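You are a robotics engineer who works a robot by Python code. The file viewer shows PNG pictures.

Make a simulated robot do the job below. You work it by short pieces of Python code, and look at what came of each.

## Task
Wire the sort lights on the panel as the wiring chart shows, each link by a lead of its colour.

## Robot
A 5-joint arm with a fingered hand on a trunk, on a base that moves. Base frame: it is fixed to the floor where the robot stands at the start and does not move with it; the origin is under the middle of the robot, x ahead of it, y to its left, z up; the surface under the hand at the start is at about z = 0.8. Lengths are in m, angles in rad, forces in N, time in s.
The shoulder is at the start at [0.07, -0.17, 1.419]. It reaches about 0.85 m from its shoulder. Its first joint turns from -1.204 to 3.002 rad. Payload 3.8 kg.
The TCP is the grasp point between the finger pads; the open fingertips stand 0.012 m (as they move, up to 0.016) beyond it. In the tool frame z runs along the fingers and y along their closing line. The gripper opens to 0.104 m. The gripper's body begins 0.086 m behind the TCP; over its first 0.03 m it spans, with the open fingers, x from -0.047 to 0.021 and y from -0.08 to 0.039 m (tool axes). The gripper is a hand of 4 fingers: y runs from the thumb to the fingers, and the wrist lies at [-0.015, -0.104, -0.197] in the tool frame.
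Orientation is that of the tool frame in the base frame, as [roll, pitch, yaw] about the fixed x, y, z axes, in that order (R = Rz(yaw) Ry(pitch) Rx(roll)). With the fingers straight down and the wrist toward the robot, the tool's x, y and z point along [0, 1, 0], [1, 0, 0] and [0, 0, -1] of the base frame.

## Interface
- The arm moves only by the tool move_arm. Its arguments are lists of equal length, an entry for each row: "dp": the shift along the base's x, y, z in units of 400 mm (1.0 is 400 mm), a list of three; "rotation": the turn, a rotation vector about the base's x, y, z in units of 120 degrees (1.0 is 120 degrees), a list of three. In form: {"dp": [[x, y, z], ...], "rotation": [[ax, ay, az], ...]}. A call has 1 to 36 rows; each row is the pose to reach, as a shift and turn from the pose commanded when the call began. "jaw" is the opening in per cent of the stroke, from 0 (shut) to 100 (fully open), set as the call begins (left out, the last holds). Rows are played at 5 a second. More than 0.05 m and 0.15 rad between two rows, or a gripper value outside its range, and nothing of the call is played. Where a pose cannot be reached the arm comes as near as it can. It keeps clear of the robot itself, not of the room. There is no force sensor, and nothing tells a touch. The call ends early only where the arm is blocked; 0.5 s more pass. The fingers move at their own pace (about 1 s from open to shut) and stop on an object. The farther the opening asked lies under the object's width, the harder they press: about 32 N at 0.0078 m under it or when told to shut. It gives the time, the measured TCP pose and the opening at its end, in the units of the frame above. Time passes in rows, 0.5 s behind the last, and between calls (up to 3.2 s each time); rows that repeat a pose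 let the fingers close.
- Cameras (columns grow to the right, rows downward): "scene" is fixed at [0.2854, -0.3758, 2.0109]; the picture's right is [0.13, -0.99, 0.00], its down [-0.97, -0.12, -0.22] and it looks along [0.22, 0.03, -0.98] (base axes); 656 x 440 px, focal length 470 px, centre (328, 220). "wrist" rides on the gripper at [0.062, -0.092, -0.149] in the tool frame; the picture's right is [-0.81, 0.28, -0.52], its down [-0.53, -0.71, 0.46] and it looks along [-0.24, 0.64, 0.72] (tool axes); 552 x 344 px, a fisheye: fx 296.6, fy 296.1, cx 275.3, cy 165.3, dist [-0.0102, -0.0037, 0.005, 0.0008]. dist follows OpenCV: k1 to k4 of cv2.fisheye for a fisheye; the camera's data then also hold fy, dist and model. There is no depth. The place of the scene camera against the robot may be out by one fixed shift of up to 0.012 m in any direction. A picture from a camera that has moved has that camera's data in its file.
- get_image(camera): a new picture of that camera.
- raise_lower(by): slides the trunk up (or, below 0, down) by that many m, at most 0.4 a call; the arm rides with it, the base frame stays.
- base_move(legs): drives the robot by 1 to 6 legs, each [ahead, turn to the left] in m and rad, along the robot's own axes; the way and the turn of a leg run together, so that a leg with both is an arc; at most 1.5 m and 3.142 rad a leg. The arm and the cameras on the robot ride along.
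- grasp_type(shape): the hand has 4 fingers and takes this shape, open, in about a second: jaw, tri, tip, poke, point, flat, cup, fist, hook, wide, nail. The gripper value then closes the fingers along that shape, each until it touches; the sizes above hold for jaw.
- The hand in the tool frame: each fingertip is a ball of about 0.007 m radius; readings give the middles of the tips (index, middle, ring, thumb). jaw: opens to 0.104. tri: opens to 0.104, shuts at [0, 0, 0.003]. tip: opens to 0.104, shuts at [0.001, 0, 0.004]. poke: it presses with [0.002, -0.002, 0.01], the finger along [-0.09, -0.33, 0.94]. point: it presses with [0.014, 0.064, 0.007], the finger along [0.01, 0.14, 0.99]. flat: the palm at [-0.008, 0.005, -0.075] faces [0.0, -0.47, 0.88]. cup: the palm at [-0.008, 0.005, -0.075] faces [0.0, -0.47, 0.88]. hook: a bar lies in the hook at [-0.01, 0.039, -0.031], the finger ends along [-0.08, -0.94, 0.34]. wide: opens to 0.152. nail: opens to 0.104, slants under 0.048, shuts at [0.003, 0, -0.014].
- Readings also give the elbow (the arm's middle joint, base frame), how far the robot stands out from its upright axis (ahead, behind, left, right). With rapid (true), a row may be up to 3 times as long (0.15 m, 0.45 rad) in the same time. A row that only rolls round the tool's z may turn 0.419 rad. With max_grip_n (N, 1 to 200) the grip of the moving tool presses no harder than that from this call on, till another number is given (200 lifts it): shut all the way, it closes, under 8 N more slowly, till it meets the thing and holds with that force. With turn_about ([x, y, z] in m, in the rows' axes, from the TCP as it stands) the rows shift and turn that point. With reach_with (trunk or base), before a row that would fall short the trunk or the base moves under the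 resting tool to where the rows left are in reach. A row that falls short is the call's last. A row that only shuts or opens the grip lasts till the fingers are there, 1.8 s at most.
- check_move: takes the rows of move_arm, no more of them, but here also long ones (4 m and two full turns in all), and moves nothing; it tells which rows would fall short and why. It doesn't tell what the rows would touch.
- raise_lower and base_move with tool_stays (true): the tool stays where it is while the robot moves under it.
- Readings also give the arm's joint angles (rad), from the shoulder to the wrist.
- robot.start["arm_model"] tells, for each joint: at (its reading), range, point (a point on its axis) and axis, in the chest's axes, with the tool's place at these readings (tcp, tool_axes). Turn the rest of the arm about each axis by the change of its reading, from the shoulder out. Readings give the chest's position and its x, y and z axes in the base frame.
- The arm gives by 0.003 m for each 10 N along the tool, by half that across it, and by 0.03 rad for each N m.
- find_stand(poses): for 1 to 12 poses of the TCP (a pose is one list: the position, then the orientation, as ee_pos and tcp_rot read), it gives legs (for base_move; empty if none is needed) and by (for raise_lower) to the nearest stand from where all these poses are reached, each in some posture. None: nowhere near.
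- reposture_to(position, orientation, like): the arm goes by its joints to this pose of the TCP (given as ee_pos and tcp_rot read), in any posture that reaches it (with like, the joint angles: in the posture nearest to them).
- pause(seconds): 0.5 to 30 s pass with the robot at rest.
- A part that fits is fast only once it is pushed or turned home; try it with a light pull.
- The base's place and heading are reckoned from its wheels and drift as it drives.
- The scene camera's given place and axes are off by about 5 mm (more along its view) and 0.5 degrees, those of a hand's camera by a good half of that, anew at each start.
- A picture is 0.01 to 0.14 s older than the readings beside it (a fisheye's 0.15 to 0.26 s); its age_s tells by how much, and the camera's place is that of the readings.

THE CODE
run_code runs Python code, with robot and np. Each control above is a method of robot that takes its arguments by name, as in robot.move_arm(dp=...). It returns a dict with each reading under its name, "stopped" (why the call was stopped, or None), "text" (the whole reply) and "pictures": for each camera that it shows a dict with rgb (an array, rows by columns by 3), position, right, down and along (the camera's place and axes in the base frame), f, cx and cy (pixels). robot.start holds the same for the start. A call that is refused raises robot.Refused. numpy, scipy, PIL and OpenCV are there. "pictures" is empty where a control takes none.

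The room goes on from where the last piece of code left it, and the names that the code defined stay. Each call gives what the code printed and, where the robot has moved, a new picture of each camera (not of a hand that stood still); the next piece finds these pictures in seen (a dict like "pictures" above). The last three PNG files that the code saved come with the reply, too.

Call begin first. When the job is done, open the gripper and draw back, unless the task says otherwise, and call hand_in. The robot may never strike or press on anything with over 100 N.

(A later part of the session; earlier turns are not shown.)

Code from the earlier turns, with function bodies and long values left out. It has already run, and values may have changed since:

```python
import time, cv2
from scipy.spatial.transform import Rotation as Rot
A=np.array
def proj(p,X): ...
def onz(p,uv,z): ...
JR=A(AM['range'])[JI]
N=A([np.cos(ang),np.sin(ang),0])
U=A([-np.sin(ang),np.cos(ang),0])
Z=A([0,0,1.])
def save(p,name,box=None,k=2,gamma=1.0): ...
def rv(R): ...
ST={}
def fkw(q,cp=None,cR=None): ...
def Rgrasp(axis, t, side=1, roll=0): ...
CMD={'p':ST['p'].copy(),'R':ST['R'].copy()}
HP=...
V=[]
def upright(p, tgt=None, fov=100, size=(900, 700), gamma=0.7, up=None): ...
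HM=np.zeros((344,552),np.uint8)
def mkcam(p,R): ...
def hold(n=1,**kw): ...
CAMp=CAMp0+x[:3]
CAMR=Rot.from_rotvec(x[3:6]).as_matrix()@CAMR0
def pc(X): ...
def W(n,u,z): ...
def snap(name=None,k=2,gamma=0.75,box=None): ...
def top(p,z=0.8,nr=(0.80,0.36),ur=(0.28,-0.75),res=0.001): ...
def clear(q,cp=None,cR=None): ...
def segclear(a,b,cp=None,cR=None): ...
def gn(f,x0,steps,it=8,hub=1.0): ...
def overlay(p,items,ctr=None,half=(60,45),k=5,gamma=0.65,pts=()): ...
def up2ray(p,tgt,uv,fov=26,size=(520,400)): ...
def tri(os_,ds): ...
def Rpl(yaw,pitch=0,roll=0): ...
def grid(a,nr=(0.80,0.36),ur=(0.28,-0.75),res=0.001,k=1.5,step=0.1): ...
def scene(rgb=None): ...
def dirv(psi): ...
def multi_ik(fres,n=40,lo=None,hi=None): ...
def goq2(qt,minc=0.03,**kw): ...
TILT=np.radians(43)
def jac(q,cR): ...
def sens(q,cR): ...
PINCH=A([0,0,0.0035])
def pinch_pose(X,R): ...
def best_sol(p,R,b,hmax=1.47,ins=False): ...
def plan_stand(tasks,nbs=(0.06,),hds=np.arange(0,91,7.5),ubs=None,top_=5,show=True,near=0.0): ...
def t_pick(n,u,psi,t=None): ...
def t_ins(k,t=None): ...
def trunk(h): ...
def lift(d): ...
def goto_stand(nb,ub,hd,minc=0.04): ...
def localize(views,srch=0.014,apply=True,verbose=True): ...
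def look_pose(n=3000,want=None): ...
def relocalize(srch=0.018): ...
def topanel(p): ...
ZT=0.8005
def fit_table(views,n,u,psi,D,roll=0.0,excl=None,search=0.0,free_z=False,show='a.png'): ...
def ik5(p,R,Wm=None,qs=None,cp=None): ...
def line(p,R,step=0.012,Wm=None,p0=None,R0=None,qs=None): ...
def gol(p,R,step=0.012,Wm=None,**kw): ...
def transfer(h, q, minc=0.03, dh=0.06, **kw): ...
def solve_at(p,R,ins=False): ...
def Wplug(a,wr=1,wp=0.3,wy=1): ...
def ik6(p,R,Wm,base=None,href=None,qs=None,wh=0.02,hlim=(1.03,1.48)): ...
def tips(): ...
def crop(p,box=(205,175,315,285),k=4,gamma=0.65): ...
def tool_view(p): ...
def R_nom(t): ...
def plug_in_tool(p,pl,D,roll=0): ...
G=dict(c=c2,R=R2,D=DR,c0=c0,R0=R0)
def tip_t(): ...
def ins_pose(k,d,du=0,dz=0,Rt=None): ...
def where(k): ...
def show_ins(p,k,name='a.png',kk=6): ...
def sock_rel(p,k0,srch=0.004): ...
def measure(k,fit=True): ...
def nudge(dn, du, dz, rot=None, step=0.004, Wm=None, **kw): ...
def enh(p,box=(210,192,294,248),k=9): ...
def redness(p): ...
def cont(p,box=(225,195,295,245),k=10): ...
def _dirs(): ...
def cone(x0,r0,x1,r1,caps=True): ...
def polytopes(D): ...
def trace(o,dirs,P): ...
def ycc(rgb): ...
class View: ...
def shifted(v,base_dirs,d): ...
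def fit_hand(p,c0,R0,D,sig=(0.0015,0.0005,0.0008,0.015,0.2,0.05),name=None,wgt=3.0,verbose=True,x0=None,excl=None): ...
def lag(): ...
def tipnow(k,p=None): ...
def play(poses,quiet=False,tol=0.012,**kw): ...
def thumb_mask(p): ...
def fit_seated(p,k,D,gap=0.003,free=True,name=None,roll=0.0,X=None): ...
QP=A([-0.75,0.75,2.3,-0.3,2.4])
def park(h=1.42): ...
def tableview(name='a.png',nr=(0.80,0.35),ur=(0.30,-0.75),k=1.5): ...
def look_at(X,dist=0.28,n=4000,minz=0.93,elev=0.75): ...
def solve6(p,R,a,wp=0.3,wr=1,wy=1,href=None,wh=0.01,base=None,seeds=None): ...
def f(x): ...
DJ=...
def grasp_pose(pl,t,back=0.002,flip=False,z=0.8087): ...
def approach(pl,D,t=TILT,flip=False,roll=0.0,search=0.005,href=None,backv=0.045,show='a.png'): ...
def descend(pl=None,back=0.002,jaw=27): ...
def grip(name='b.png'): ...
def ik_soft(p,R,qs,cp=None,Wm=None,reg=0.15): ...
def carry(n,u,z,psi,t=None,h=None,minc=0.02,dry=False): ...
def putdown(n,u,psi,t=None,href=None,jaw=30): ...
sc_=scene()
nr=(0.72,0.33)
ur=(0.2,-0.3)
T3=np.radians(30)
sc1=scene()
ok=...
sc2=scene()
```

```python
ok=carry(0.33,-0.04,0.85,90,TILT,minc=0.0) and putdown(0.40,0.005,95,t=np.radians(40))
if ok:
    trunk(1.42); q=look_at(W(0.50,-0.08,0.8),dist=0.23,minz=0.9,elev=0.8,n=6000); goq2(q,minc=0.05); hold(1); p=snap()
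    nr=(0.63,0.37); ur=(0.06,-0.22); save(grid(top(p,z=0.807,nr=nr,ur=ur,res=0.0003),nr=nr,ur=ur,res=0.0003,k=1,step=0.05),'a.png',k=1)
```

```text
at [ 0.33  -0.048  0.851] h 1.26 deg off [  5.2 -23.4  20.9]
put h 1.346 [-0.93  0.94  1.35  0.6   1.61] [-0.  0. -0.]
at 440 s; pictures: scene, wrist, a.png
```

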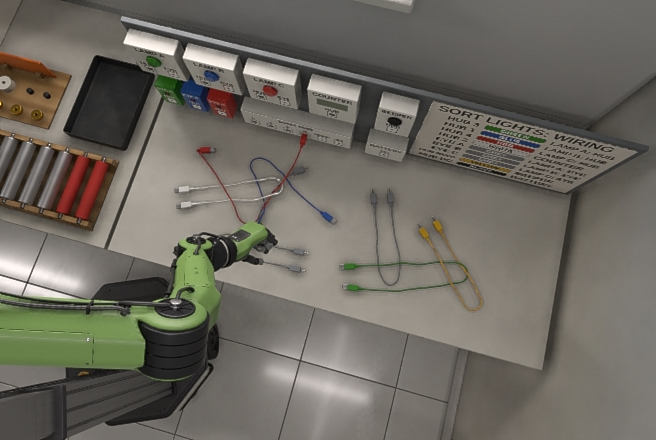

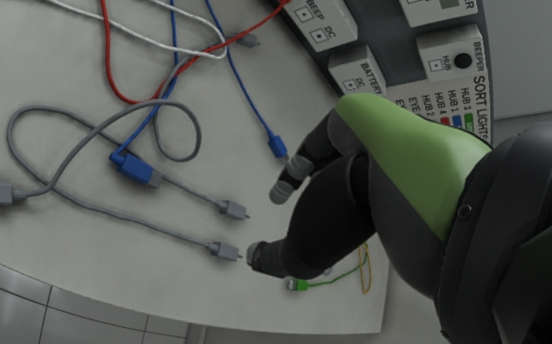

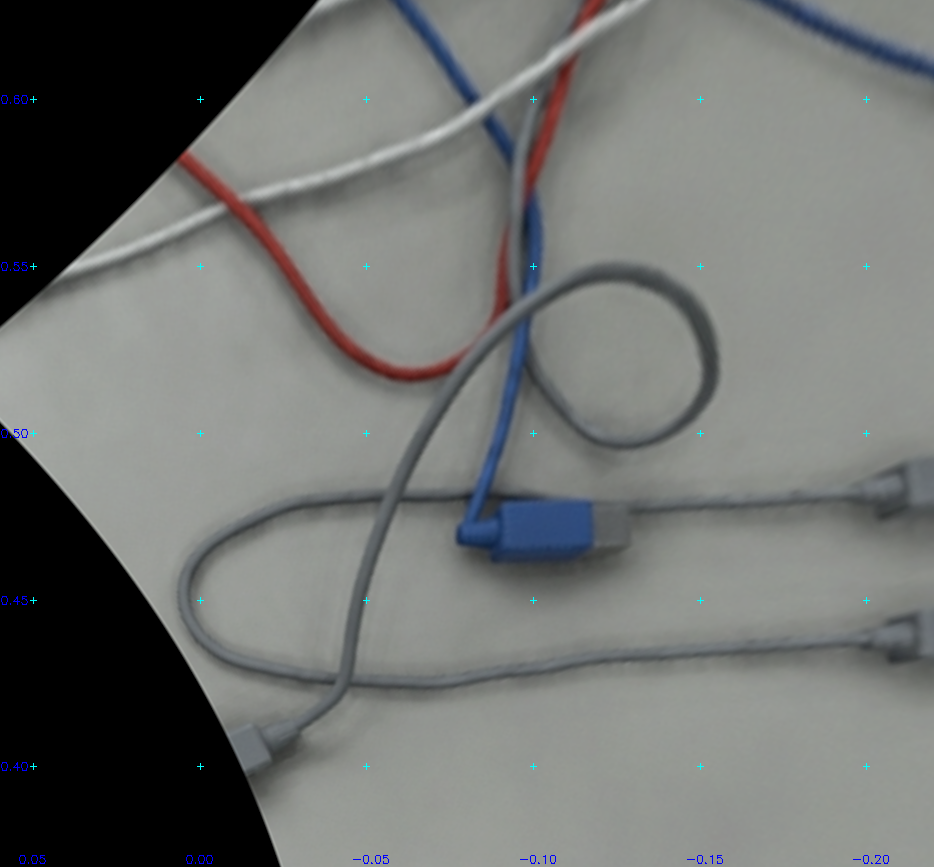

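```python
def feas(n,u,psi,t,flip,base=None):
    p,R,a=grasp_pose((n,u,psi),t,flip=flip); s_=solve6(p,R,a,base=base,wp=1,seeds=[A([-0.4,1.06,1.7,-1.0,2.4]),A([-0.5,0.7,1.3,0.3,1.7])],href=1.27,wh=0.004)
    return None if s_ is None or np.abs(s_[3]).max()>2.5 else s_
def table_feas(n,u,t,flip,psis=range(-120,241,20)):
    return [ps for ps in psis if feas(n,u,ps,np.radians(t),flip)]
t0=time.time()
for nm,(n_,u_) in dict(greypick=(0.40,0.0),greyput=(0.515,-0.30),bluepick=(0.47,-0.10),blueput=(0.56,-0.22),redpick=(0.685,0.10),redput=(0.45,0.12)).items():
    print(nm,{t:table_feas(n_,u_,t,False) for t in (0,22,43)})
print(time.time()-t0)
```

```text
greypick {0: [-20, 0, 20, 40, 100, 120, 140], 22: [-40, -20, 0, 80, 100, 120], 43: [80, 100, 120]}
greyput {0: [-80, 60, 80, 100, 120, 140], 22: [-100, -40, -20, 0, 20, 40, 60, 80], 43: [20, 40, 60]}
bluepick {0: [-20, 0, 20, 40, 60, 80, 100, 120, 140, 160], 22: [-60, -40, -20, 0, 60, 80, 100, 120, 140], 43: [60, 80, 100, 120, 140]}
blueput {0: [-80, -20, 0, 20, 60, 80, 100, 120, 140, 160], 22: [-100, -80, -60, -40, -20, 0, 20, 40, 60, 80, 100, 120], 43: [40, 60, 80]}
redpick {0: [-80, 40, 60, 80, 140, 160, 180], 22: [40, 60, 100, 120, 140], 43: [40, 60, 80, 100]}
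redput {0: [-40, 60, 80, 100, 120, 140, 160], 22: [80, 100, 120, 140, 160], 43: [80, 100, 120, 140, 160]}
51.588387966156006
at 440 s; pictures: none, as the robot has not moved
```

```python
def descend(pl=None,back=0.002,jaw=27):
    pl=G['pl'] if pl is None else pl; G['pl']=pl; pg,Rg,a=grasp_pose(pl,G['t'],back,G['flip']); Wm=Wplug(a,1,0.6,0.7)
    er=np.degrees(Wplug(a,1,1,1)@rv(fkw(ik5(pg,Rg,Wm))[1]@Rg.T))
    if np.abs(er).max()>2:
        h,q,B,ep,er2=ik6(pg,Rg,Wm,wh=0.05,hlim=(max(1.03,ST['cp'][2]-0.12),min(1.48,ST['cp'][2]+0.12))); dh=h-ST['cp'][2]; print('re-solve',np.round(er,1),'->',round(h,3),np.round(er2,1)); er=er2
        if abs(er[0])>4 or abs(er[2])>6 or np.degrees(G['t'])-er[1]>47: print('too askew'); return False
        K=int(np.ceil(abs(dh)/0.03)); pk=CMD['p'].copy()
        for k in range(K):
            if dh>0: lift(dh/K); gol(pk,Rg,Wm=Wm)
            else: gol(pk-Z*dh/K,Rg,Wm=Wm); lift(dh/K)
        hold(1); pl=fit_table([snap()],*pl,G['D'],roll=G['roll'],show=None); G['pl']=pl; pg,Rg,a=grasp_pose(pl,G['t'],back,G['flip'])
    if not gol(pg+0.025*Z,Rg,Wm=Wm,jaw=jaw): return False
    ls=[ST['p']-CMD['p']]
    if not gol(pg+0.005*Z,Rg,step=0.007,Wm=Wm): return False
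    ls.append(ST['p']-CMD['p']); e=np.mean(ls,0)*0.7
    if not gol(pg-e,Rg,step=0.003,Wm=Wm): return False
    print('down: off mm',np.round(Wplug(a,1,1,1)@(ST['p']-pg)*1e3,1),'deg',np.round(np.degrees(Wplug(a,1,1,1)@rv(ST['R']@Rg.T)),1)); return True
def scan_psi(views,n,u,D,psis,srch=0.006,roll=0.0):
    pv=[topanel(p) if 'PF' in p else p for p in views]; z=ZT+D['h']/2; best=None; g=np.arange(-srch,srch+1e-6,0.003)
    Db=dict(D,L=0.056,w=0.05,h=0.014,Lr=0.001,Ln=0.001); vs=[View(p,A([n,u,z]),Rpl(np.radians(np.mean(psis))),Db,HM,pad=2,ss=1) for p in pv]
    for ps in psis:
        for a in g:
            for b in g:
                c_=sum((v.res(A([n+a,u+b,z]),Rpl(np.radians(ps),0,roll),D,False)**2).sum() for v in vs)
                if best is None or c_<best[0]: best=(c_,n+a,u+b,ps)
    return best[1:]
pj=approach((0.40,0.005,100),DJ,t=np.radians(22),search=0.008,backv=0.05)
```

```text
h 1.372 [-0.96  0.95  1.52  0.24  1.36] err deg [ 0. -0.  0.]
plug [0.3885 0.0015 0.8072] 107.2 cost 0.35
at 447 s; pictures: scene, wrist, a.png
```

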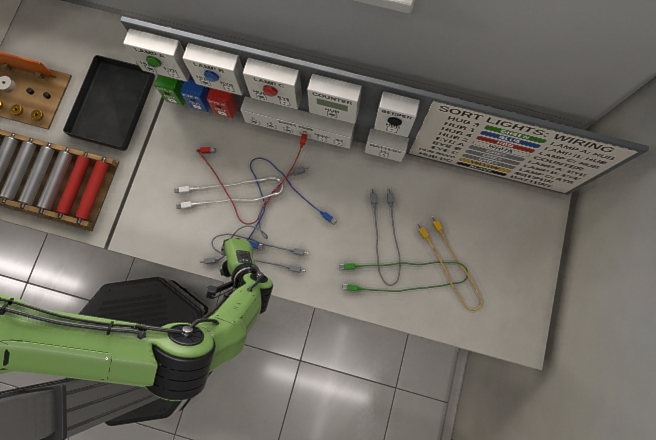

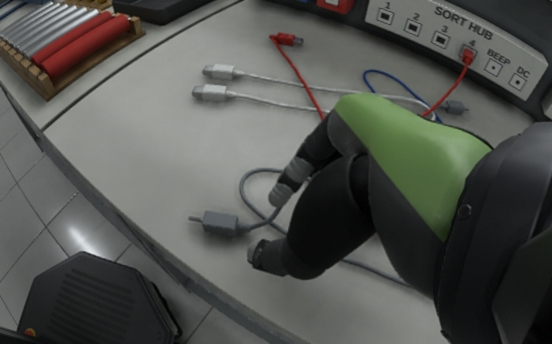

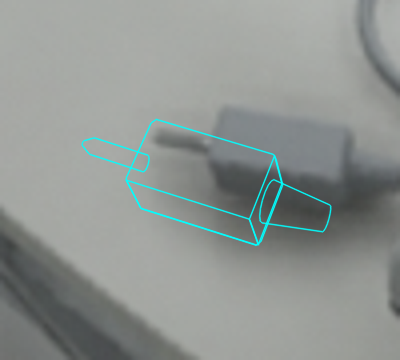

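```python
def refit(uv_c,uv_tip,p=None,show='a.png'):
    p=V[-1] if p is None else p; c=pc(onz(p,[uv_c],0.8075))[0]; t=pc(onz(p,[uv_tip],0.8072))[0]
    pl=fit_table([p],c[0],c[1],np.degrees(np.arctan2(t[1]-c[1],t[0]-c[0])),G['D'],roll=G['roll'],show=show); G['pl']=pl; return pl
refit((220,223),(189,218))
```

```text
plug [ 0.4021 -0.0074  0.8072] 115.2 cost 0.16
at 447 s; pictures: a.png
```

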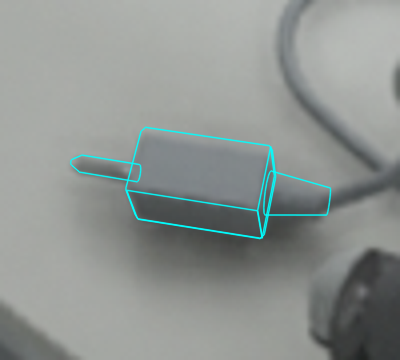

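```python
ok=descend() and grip() is not None
ok=ok and lift(0.06) and carry(0.44,-0.05,0.96,80,h=1.42) and carry(0.48,-0.16,0.98,30,h=1.38) and carry(0.51,-0.27,0.91,-20,h=1.34)
if ok: ok=putdown(0.52,-0.295,-30)
print(ok); ok and trunk(1.42) and goq2(QP,minc=0.05)
tableview(nr=(0.76,0.38),ur=(0.18,-0.42),k=2.2);
```

```text
re-solve [-2.4  7.4 -5.3] -> 1.338 [-0.  0. -0.]
plug [ 0.4034 -0.0077  0.8072] 115.6 cost 0.14
down: off mm [0.  0.5 2.4] deg [0.1 0.3 0. ]
grip 0.0056 [0.0009, 0.0112, 0.0036] [-0.0018, -0.0103, 0.0023]
at [ 0.438 -0.054  0.961] h 1.419 deg off [ 16.7 -21.1  19.3]
at [ 0.477 -0.163  0.983] h 1.381 deg off [ 45.5 -12.3  28.8]
at [ 0.507 -0.273  0.914] h 1.34 deg off [32.  -1.3 53.1]
put h 1.415 [ 0.26  0.77  0.08 -0.58  2.33] [-0.1 -0.9  0.1]
STOP? None err [-0.0065  0.032   0.0083] [0.1086 0.0591 0.1322] ['out of reach, approached as far as the arm can: row 5 (row 5: the arm is stretched; short by 0.015 m and 0.052 rad)']
True
at 514 s; pictures: scene, wrist, b.png, a.png
```

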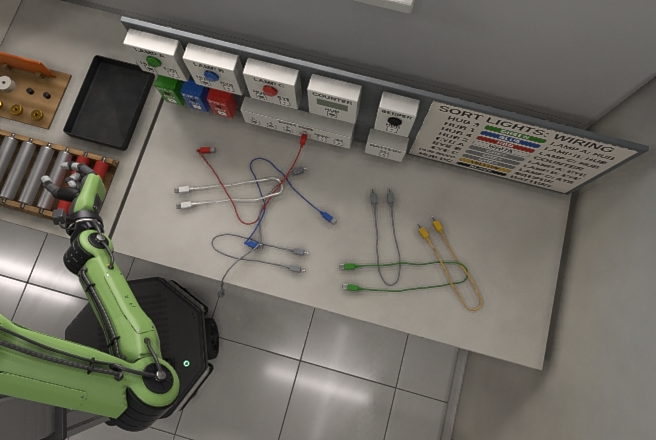

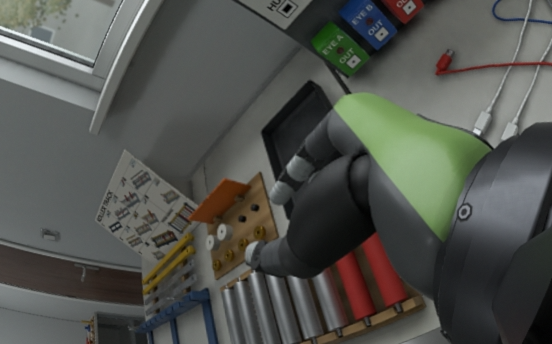

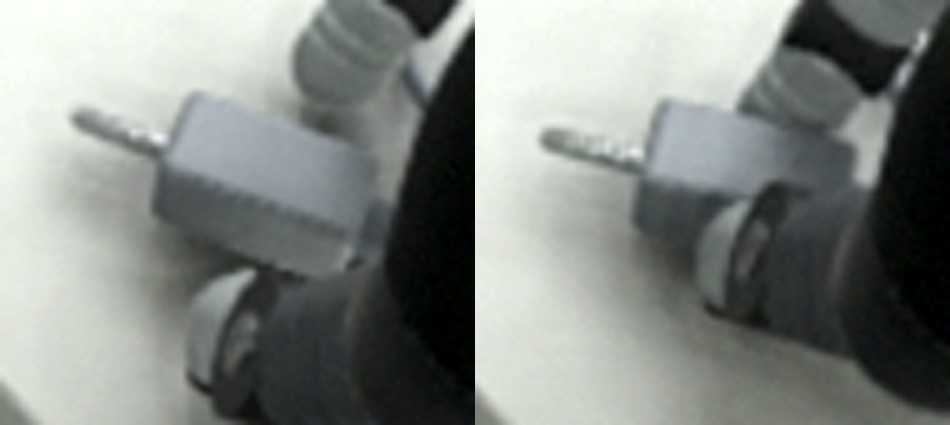

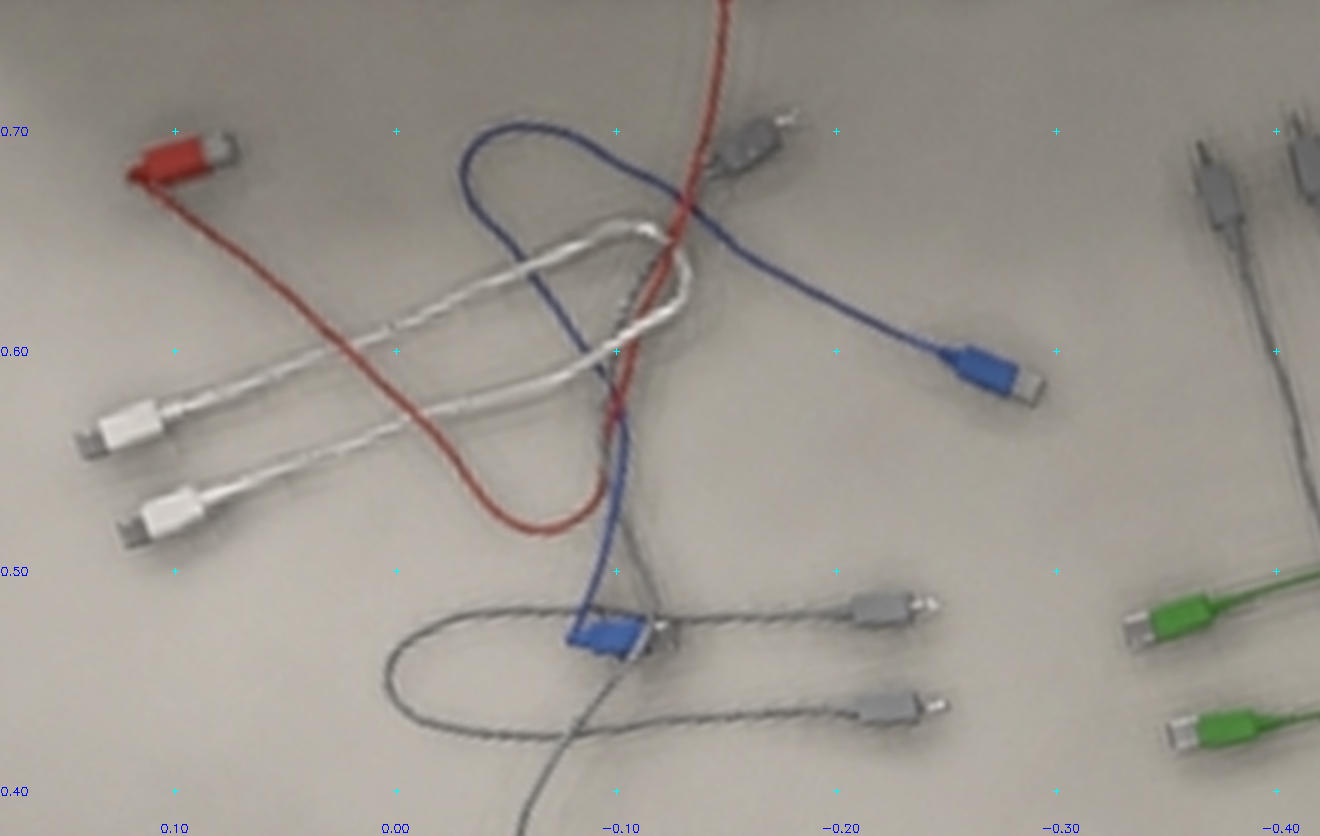

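```python
MISHAPS=['grey plug slipped from the pinch near the front edge and hung over it by its cord']
def look_free(X,cpos,n=60):
    def fr(q):
        p,R,_=fkw(q); c=p+R@CAMp; d=(R@CAMR).T@(X-c); d/=np.linalg.norm(d)
        return np.r_[c-cpos,0.12*(d-A([-0.38,0.05,0.92])),0.004*(q-ST['q'])]
    lo=JR[:,0]+.08; hi=JR[:,1]-.08; lo[4]=0.3; hi[0]=1.0; lo[1]=0.2; lo[2]=0.3
    return [(c,q) for c,q in multi_ik(fr,14,lo,hi) if min(clear(q))>0.035]
Xd=W(0.35,-0.05,0.72)
for cp_ in ((0.12,-0.08,0.88),(0.2,-0.22,0.9),(0.2,0.05,0.9)):
    for c_,q in look_free(Xd,W(*cp_))[:2]:
        p,R,_=fkw(q); cm=mkcam(p,R); print(cp_,round(c_,5),np.round(q,2),np.round(pc(cm['position'])[0],2),np.round(proj(cm,Xd)[0]),np.round(pc(p)[0],2))
```

```text
(0.12, -0.08, 0.88) 0.00029 [-0.55  0.27  0.3   1.01  2.88] [ 0.12 -0.09  0.88] [134. 141.] [ 0.21 -0.    0.73]
(0.2, -0.22, 0.9) 0.0016 [-0.63  0.49  0.41  0.82  2.92] [ 0.19 -0.19  0.93] [200. 268.] [ 0.26 -0.13  0.76]
(0.2, 0.05, 0.9) 0.00182 [-0.89  0.22  1.5  -0.44  2.92] [0.21 0.03 0.91] [72. 81.] [0.22 0.08 0.73]
at 514 s; pictures: none, as the robot has not moved
```

```python
DV=[]
for q in ([-0.63,0.49,0.45,0.82,2.9],[-0.55,0.27,0.35,0.98,2.88],[-0.89,0.25,1.4,-0.35,2.9]):
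    if goq2(A(q),minc=0.045): hold(2); DV.append(snap())
save(np.hstack([upright(p,Xd+0.03*Z,fov=45,size=(520,560)) for p in DV]),'a.png',k=1)
```

```text
at 528 s; pictures: scene, wrist, a.png
```

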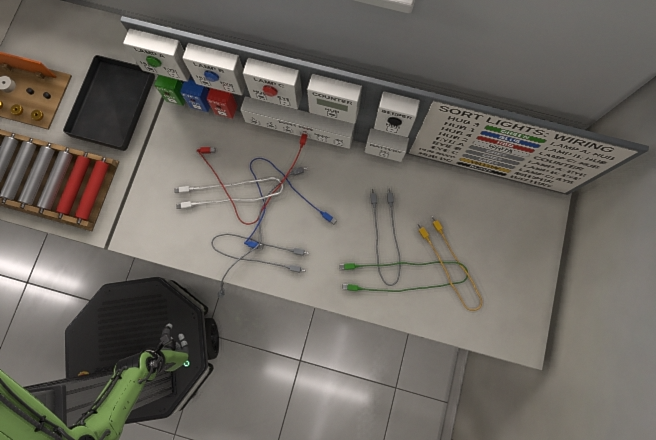

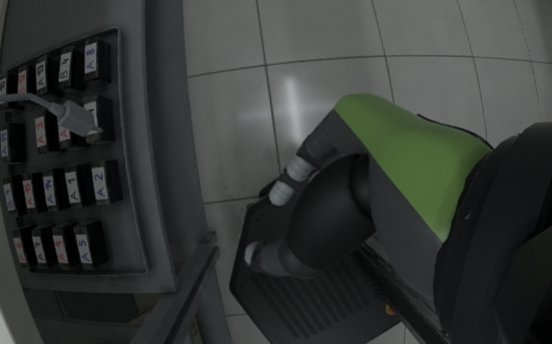

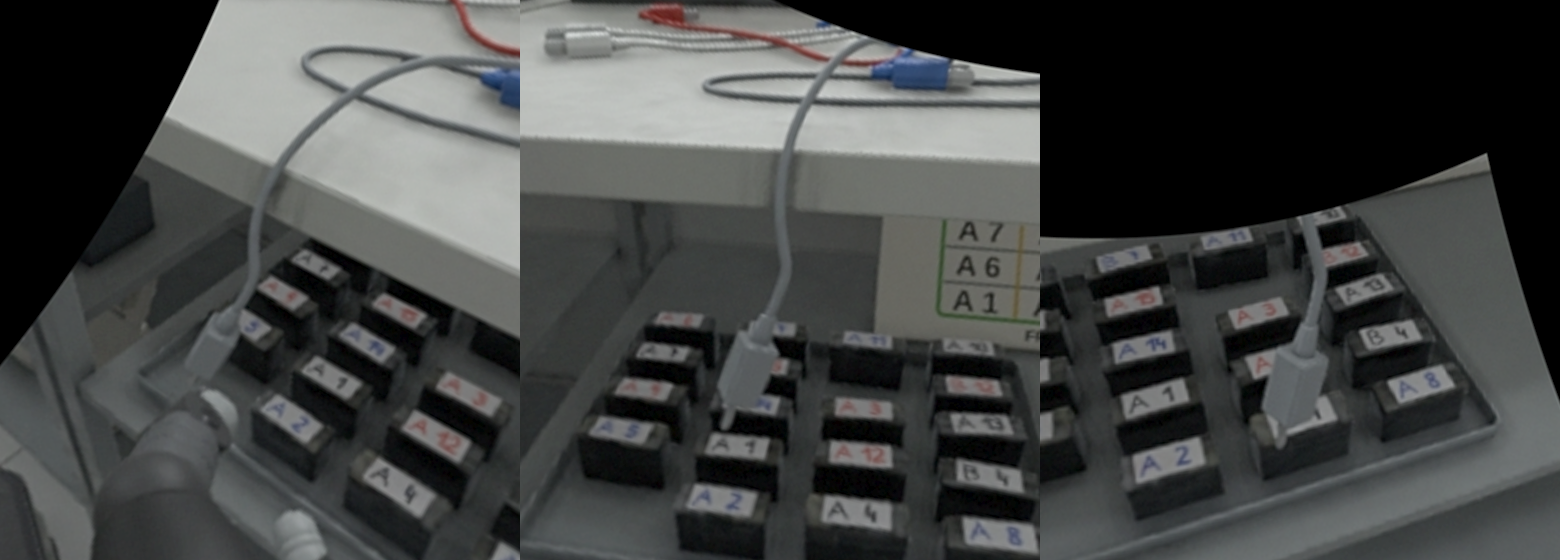

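```python
def tri_up(idx,uvs,tgt,fov,size): return tri([DV[i]['position'] for i in idx],[up2ray(DV[i],tgt,uv,fov,size) for i,uv in zip(idx,uvs)])
tg=Xd+0.03*Z
Xc,e1=tri_up((0,1,2),[(211,345),(225,375),(256,388)],tg,45,(520,560)); Xr,e2=tri_up((0,1,2),[(240,305),(249,318),(270,325)],tg,45,(520,560)); Xt,e3=tri_up((1,2),[(203,430),(241,447)],tg,45,(520,560))
ax=Xt-Xr; ax/=np.linalg.norm(ax); print(pc(Xc),e1,pc(Xr),e2,pc(Xt),e3,ax@N,ax@U,ax[2])
y0=np.cross(ax,N); y0/=np.linalg.norm(y0); Rb=np.stack([ax,y0,np.cross(ax,y0)],1)
for r_ in range(0,90,10):
    R=Rb@Rot.from_rotvec([np.radians(r_),0,0]).as_matrix(); cs=0
    for p in DV:
        v=View(p,Xc,Rb,DJ,HM,pad=2); bd_=v.dirs.copy()
        def f(d): shifted(v,bd_,d); return v.res(Xc,R,DJ,False)
        d,c_=gn(f,[0,0],[0.002]*2,it=3); cs+=c_
    print(r_,round(cs,3),'y',np.round([R[:,1]@N,R[:,1]@U,R[2,1]],2))
```

```text
[[ 0.328  -0.04    0.7196]] [0.0012971971663141067, 0.0011539435869694738, 0.0006881277414739939] [[ 0.3378 -0.0483  0.7409]] [0.0020127658734295016, 0.0012297600136582467, 0.0012510946801555908] [[ 0.3204 -0.0318  0.6959]] [0.0005979159232767283, 0.0005979159232767198] -0.34251736964364216 0.32390288854185856 -0.8819119969059502
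0 1.928 y [ 0.   -0.94 -0.34]
10 2.072 y [-0.16 -0.94 -0.28]
20 2.095 y [-0.32 -0.92 -0.21]
30 2.052 y [-0.47 -0.87 -0.14]
40 2.037 y [-0.6  -0.79 -0.06]
50 1.885 y [-0.72 -0.69  0.02]
60 1.735 y [-0.81 -0.57  0.11]
70 1.687 y [-0.88 -0.43  0.18]
80 1.811 y [-0.93 -0.28  0.26]
at 528 s; pictures: none, as the robot has not moved
```

```python
Rp=Rb@Rot.from_rotvec([np.radians(67),0,0]).as_matrix(); upv=Rp[:,1]
def Rg_gen(a,up,t):
    z=a*np.sin(t)-up*np.cos(t); x=a*np.cos(t)+up*np.sin(t); return np.stack([x,np.cross(z,x),z],1)
for t in (25,35,43):
    R=Rg_gen(ax,upv,np.radians(t)); p,_=pinch_pose(Xc-0.001*ax,R); Wm=np.stack([ax,0.3*R[:,1],upv])
    for qs in (A([-0.9,0.9,1.3,0.6,1.6]),A([-0.6,0.5,0.6,1.0,2.6])):
        h,q,B,ep,er=ik6(p,R,Wm,qs=qs,href=1.28,wh=0.01); cp=ST['cp'].copy(); cp[2]=h
        print(t,round(h,3),np.round(q,2),round(ep,4),np.round(er,1),np.round(clear(q,cp),3),np.round(pc(fkw(q,cp)[2][2:4]),2).tolist())
```

```text
25 1.153 [-1.09  0.99  1.1   1.6  -0.43] 0.0 [ 0. -0.  0.] [0.005 0.424 0.569 0.272] [[0.17, -0.14, 1.04], [0.25, -0.24, 0.79]]
25 1.48 [-0.2   0.33  0.08  0.52  2.95] 0.0026 [-44.5  13.3 130.6] [0.011 0.43  0.743 0.283] [[0.21, 0.07, 1.16], [0.19, -0.04, 0.9]]
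35 1.154 [-1.1   1.01  1.11  1.58 -0.4 ] 0.0 [ 0.4 -7.7 -0.5] [0.006 0.424 0.569 0.272] [[0.17, -0.14, 1.05], [0.25, -0.24, 0.79]]
35 1.291 [ 0.41  0.44  0.08 -1.96  2.95] 0.0007 [-58.1  94.8  28.4] [-0.05   0.202  0.786  0.161] [[0.39, 0.11, 1.02], [0.53, 0.04, 0.78]]
43 1.155 [-1.1   1.01  1.11  1.58 -0.38] 0.0 [  0.9 -15.   -0.9] [0.006 0.425 0.569 0.272] [[0.17, -0.14, 1.05], [0.26, -0.24, 0.8]]
43 1.291 [ 0.41  0.44  0.08 -1.96  2.95] 0.0007 [-58.7  87.7  23.8] [-0.05   0.202  0.786  0.161] [[0.39, 0.11, 1.02], [0.53, 0.04, 0.78]]
at 528 s; pictures: none, as the robot has not moved
```

```python
for t in (5,12,18):
    R=Rg_gen(ax,upv,np.radians(t)); p,_=pinch_pose(Xc-0.001*ax,R); Wm=np.stack([ax,0.3*R[:,1],upv])
    h,q,B,ep,er=ik6(p,R,Wm,qs=A([-1.0,0.99,1.1,1.6,-0.43]),href=1.2,wh=0.01); cp=ST['cp'].copy(); cp[2]=h
    qa=ik5(p-0.05*R[:,2],R,Wm,q,cp); print(t,round(h,3),np.round(q,2),round(ep,4),np.round(er,1),np.round(clear(q,cp),3),np.round(qa,2),np.round(np.degrees(rv(fkw(qa,cp)[1]@R.T)),1))
    print(np.round(pc(p+HP@B.T)[:,[0,2]],3).tolist())
```

```text
5 1.153 [-0.89  0.79  0.88  1.83 -0.58] 0.0 [ 0. -0. -0.] [0.004 0.423 0.579 0.272] [-0.93  0.77  0.78  1.96 -0.62] [-0.1  0.1 -0.3]
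[[0.312, 0.746], [0.356, 0.692], [0.334, 0.719], [0.218, 0.742], [0.247, 0.803], [0.291, 0.75], [0.262, 0.689], [0.2, 0.643], [0.199, 0.659]]
12 1.153 [-0.96  0.86  0.97  1.74 -0.53] 0.0 [ 0. -0.  0.] [0.005 0.423 0.574 0.272] [-1.02  0.85  0.87  1.88 -0.57] [ 0.4 -0.3  0.7]
[[0.311, 0.745], [0.355, 0.692], [0.333, 0.718], [0.221, 0.754], [0.258, 0.813], [0.302, 0.759], [0.265, 0.7], [0.2, 0.661], [0.202, 0.68]]
18 1.153 [-1.02  0.92  1.03  1.67 -0.49] 0.0 [ 0. -0.  0.] [0.005 0.424 0.571 0.272] [-1.08  0.91  0.93  1.83 -0.53] [ 1.  -0.8  1.4]
[[0.311, 0.744], [0.355, 0.691], [0.333, 0.718], [0.225, 0.763], [0.267, 0.819], [0.311, 0.766], [0.269, 0.71], [0.202, 0.678], [0.208, 0.697]]
at 528 s; pictures: none, as the robot has not moved
```

```python
t_=np.radians(18); R=Rg_gen(ax,upv,t_); pg,_=pinch_pose(Xc-0.001*ax,R); Wm=np.stack([ax,0.3*R[:,1],upv])
h,q,B,ep,er=ik6(pg,R,Wm,qs=A([-1.0,0.99,1.1,1.6,-0.43]),href=1.2,wh=0.01); cp=ST['cp'].copy(); cp[2]=h
qa=ik5(pg-0.05*upv*-1-0.025*ax,R,Wm,q,cp); print(np.round(qa,2),pc(fkw(qa,cp)[0]))
ok=goq2(qa,minc=0.04,jaw=35) and trunk(h); hold(2); p=snap()
v=View(p,Xc,Rp,DJ,HM); save(overlay(p,[(Xc,Rp,DJ)],half=(70,55),k=5,pts=[Xc]),'a.png',k=1); print(ok,lag())
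```

```text
[-1.07  0.93  0.91  1.88 -0.53] [[ 0.2912 -0.0742  0.752 ]]
True [ 1.1  2.1 -0.4]
at 546 s; pictures: scene, wrist, a.png
```

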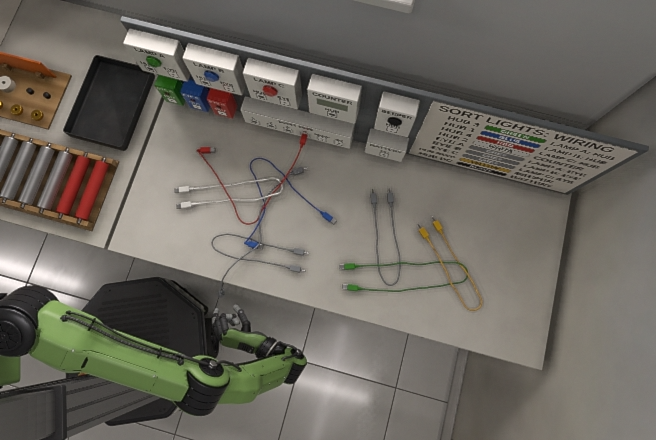

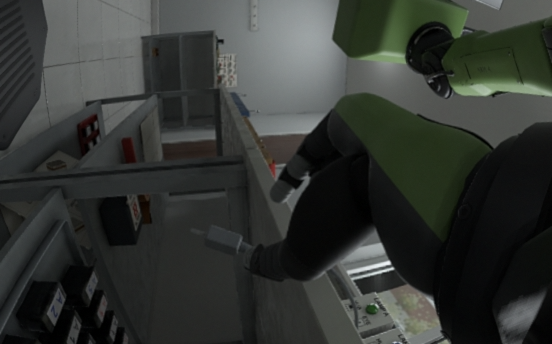

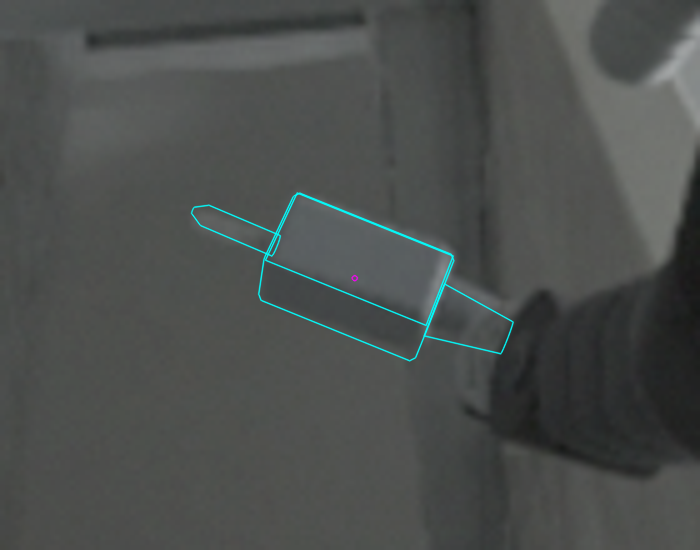

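```python
l=ST['p']-CMD['p']
ok=gol(pg+0.025*upv-0.7*l,R,Wm=Wm) and gol(pg-0.7*l,R,step=0.006,Wm=Wm); print(ok,np.round(np.stack([ax,R[:,1],upv])@(ST['p']-pg)*1e3,1))
if ok: grip('a.png')
```

```text
True [-1.2 -1.2  0.9]
grip 0.0037 [0.0014, 0.0115, 0.0048] [-0.0002, -0.0113, 0.0028]
at 551 s; pictures: scene, wrist, a.png
```

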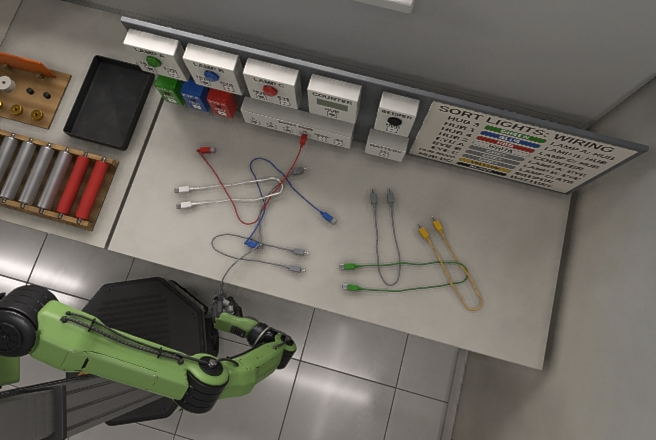

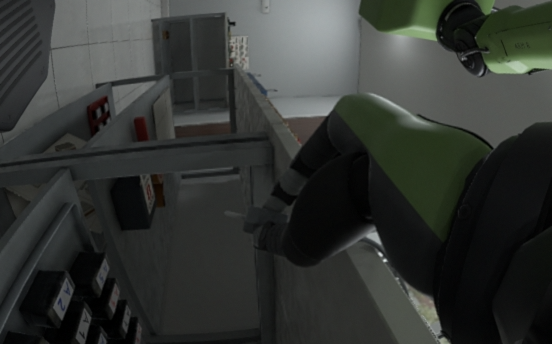

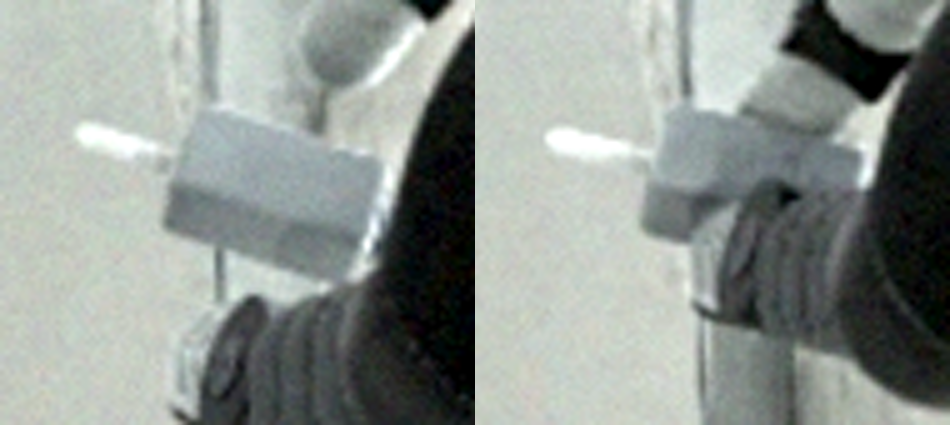

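```python
def inhand(p=None,t=None,name=None,sig=(0.003,0.0008,0.003,0.1,0.3,0.08),D=None):
    global TILT
    p=snap() if p is None else p; T0_=TILT; TILT=G['t'] if t is None else t; Rn=R_nom(TILT); D=G['D'] if D is None else D
    try: c,R=fit_hand(p,PINCH+Rn@A([0.002,0,-0.001]),Rn,D,sig=sig,name=name)
    finally: TILT=T0_
    return c,R
G['t']=t_; inhand(V[-1],name='a.png')
gol(CMD['p']-0.025*N+0.02*Z,CMD['R'],step=0.008,Wm=np.eye(3)); lift(0.12); print(ST['r']['grip_width'],ST['r']['fingertips'])
p=snap(); save(enh(p,box=(210,185,305,270),k=5),'b.png',k=1)
```

```text
in hand: centre [1.7 0.1 0.6] roll,pitch,yaw [-1.1  4.5  4.5] tip [29.   2.2 -1.6] cost 0.14
0.0038 [[0.0009, 0.0111, 0.0042], [-0.0091, -0.002, -0.0587], [-0.0241, -0.0036, -0.0653], [0.0013, -0.0113, 0.0037]]
at 554 s; pictures: scene, wrist, a.png, b.png
```

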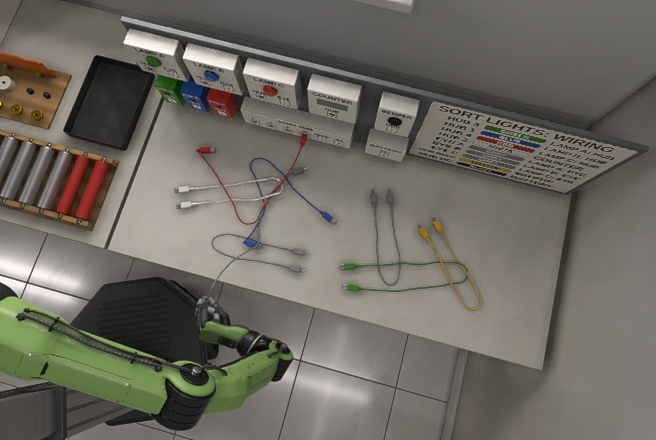

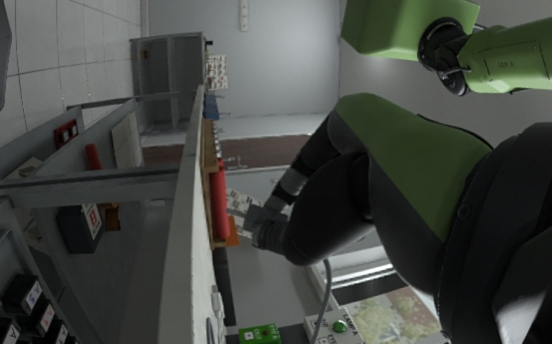

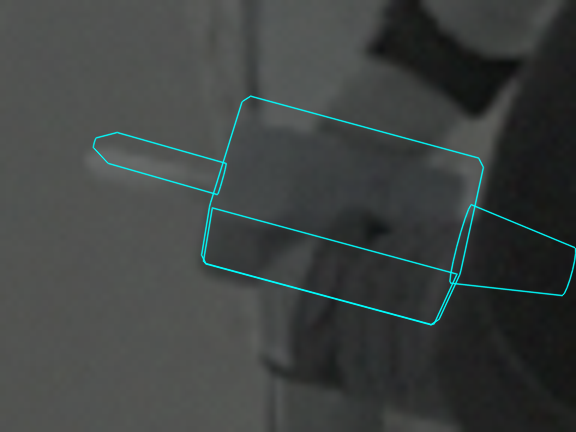

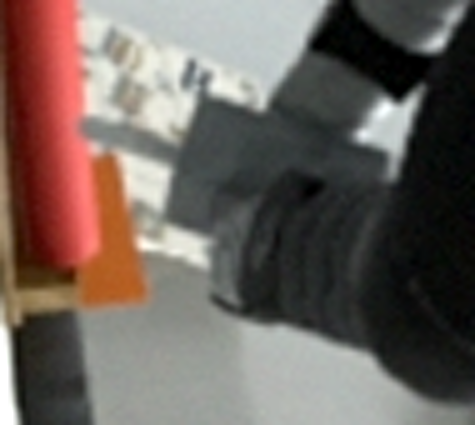

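```python
lift(0.07); R1=Rgrasp(dirv(np.radians(100)),t_); q1=ik_soft(pinch_pose(W(0.43,-0.12,0.93),R1)[0],R1,A([-0.9,0.9,1.4,0.5,1.2])); print(np.round(q1,2),np.round(ST['q'],2),segclear(ST['q'],q1))
print([np.round(pc(fkw(ST['q']+(q1-ST['q'])*k)[0])[0],2).tolist() for k in (0.25,0.5,0.75,1)])
ok=goq2(q1,minc=0.03); print(ok,ST['r']['grip_width'])
for n_,u_ in ((0.515,-0.27),(0.52,-0.24)):
    for ps in (-60,-40,-20,0,20):
        s_=feas(n_,u_,ps,t_,False); print(n_,u_,ps,None if s_ is None else (round(s_[1],2),np.round(s_[2],2).tolist()))
```

```text
[-1.02  1.32  0.89  1.29  1.71] [-1.09  0.93  1.05  1.75 -0.53] 0.06090226520527697
[[0.32, -0.07, 0.91], [0.35, -0.09, 0.91], [0.38, -0.11, 0.91], [0.43, -0.12, 0.93]]
True 0.0044
0.515 -0.27 -60 None
0.515 -0.27 -40 (np.float64(1.41), [0.35, 0.75, 0.08, -0.81, 2.38])
0.515 -0.27 -20 (np.float64(1.44), [0.24, 0.73, 0.08, -0.5, 2.19])
0.515 -0.27 0 (np.float64(1.45), [0.14, 0.73, 0.08, -0.2, 1.99])
0.515 -0.27 20 (np.float64(1.3), [-1.1, 1.35, 1.28, -0.4, 2.91])
0.52 -0.24 -60 (np.float64(1.38), [0.48, 0.75, 0.08, -1.12, 2.58])
0.52 -0.24 -40 (np.float64(1.43), [0.33, 0.7, 0.14, -0.85, 2.41])
0.52 -0.24 -20 (np.float64(1.46), [0.09, 0.69, 0.38, -0.68, 2.29])
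0.52 -0.24 0 (np.float64(1.46), [-0.07, 0.71, 0.48, -0.44, 2.12])
0.52 -0.24 20 (np.float64(1.46), [-0.12, 0.73, 0.42, -0.11, 1.9])
at 565 s; pictures: scene, wrist
```

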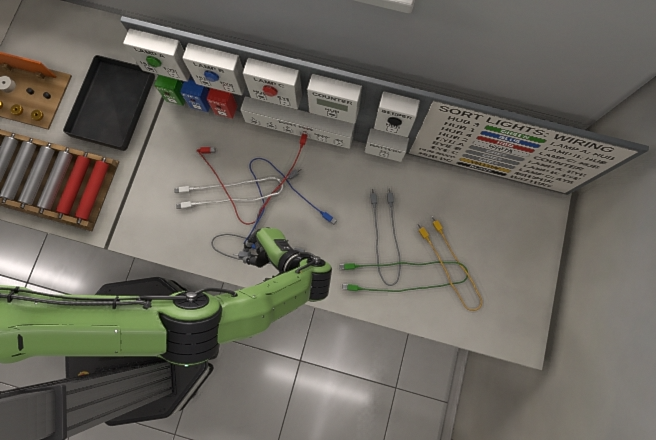

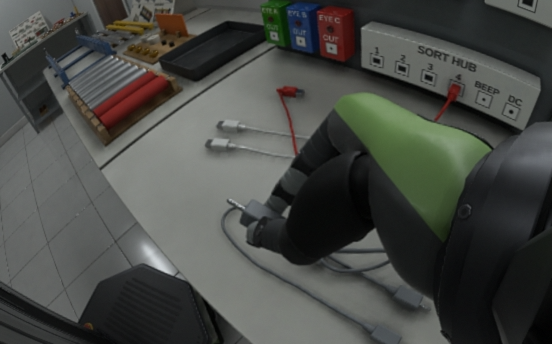

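```python
a=dirv(np.radians(-10)); R=Rgrasp(a,t_); p,_=pinch_pose(W(0.525,-0.24,0.8105),R); s_=feas(0.525,-0.24,-10,t_,False); h,q=s_[1],s_[2]; cp=ST['cp'].copy(); cp[2]=h
qa=ik5(p+0.09*Z,R,qs=q,cp=cp); print(h,q,qa)
qs=ST['q']; h0=ST['cp'][2]
for k in (0.2,0.4,0.6,0.8,1):
    cp[2]=h0+(h-h0)*k; print(np.round(pc(fkw(qs+(qa-qs)*k,cp)[0])[0],2),end=' ')
ok=transfer(h,qa,minc=0.03,dh=0.04); pz=snap(); print(ok,ST['r']['grip_width'])
if ok and ST['r']['grip_width']>0.001:
    gol(p,R,step=0.008,Wm=Wplug(a)); hold(4,jaw=30); gol(p+0.07*Z,R); goq2(QP,minc=0.04)
tableview(nr=(0.76,0.38),ur=(0.18,-0.42),k=2.0);
```

```text
1.4583323966294035 [ 0.0148  0.7003  0.4413 -0.5763  2.2019] [-0.4266  0.8734  1.1705 -0.9914  2.5253]
[ 0.49 -0.15  0.9 ] [ 0.53 -0.18  0.88] [ 0.55 -0.22  0.88] [ 0.55 -0.24  0.89] [ 0.52 -0.24  0.9 ] True 0.0
at 578 s; pictures: scene, wrist, a.png
```

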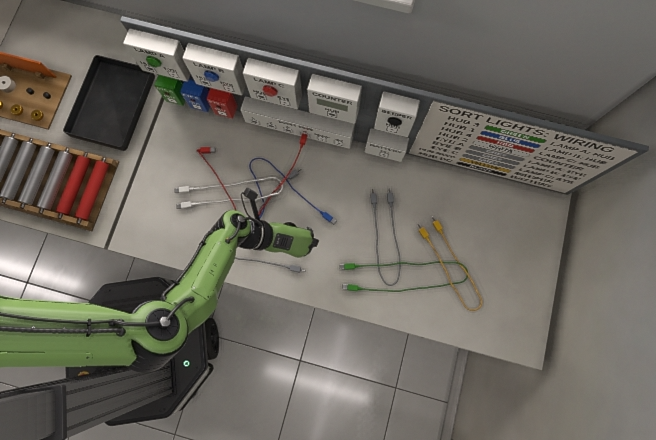

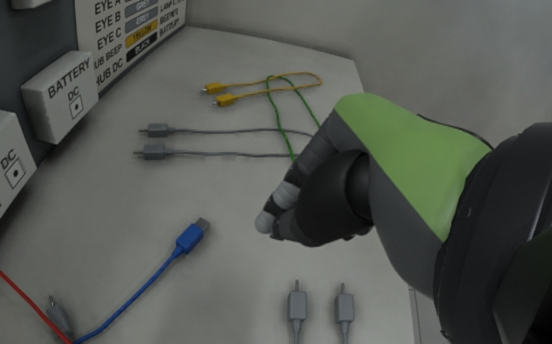

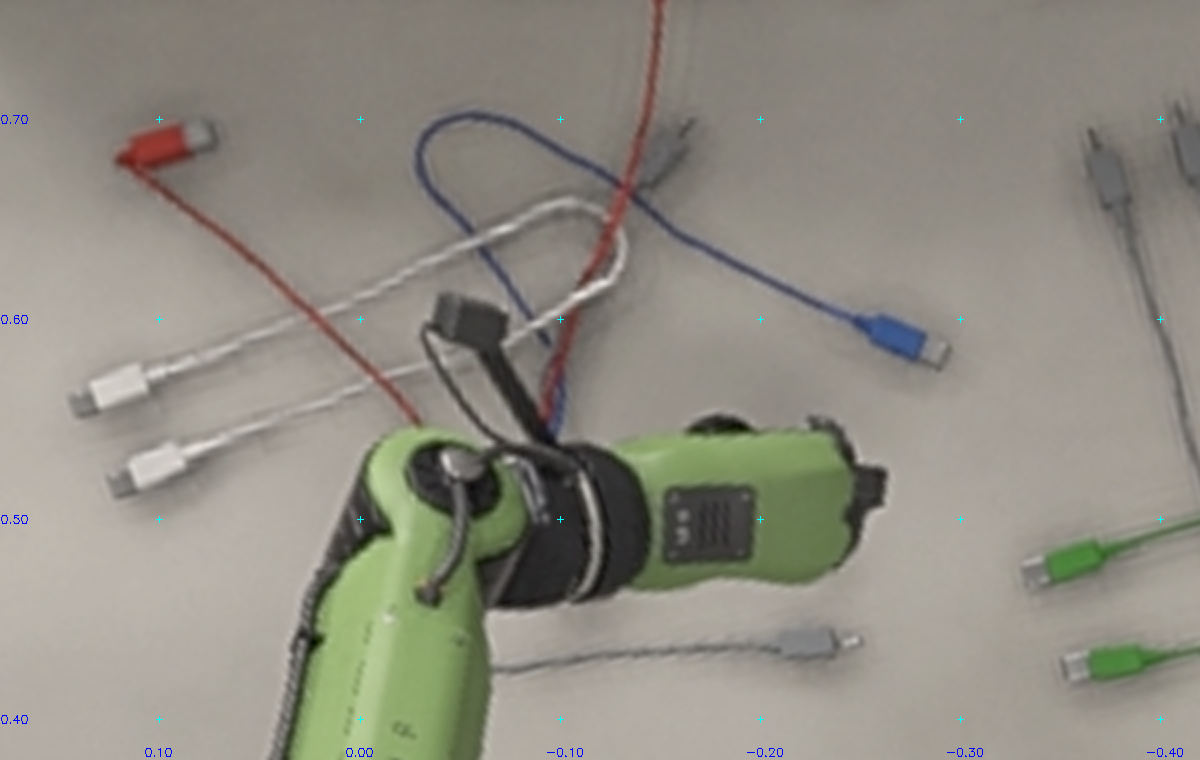

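```python
MISHAPS.append('same grey plug slipped a second time, ~8 cm above the bench')
hold(3,jaw=30); goq2(QP,minc=0.04); tableview(nr=(0.76,0.33),ur=(0.18,-0.42),k=2.0);
```

```text
at 588 s; pictures: scene, wrist, a.png
```

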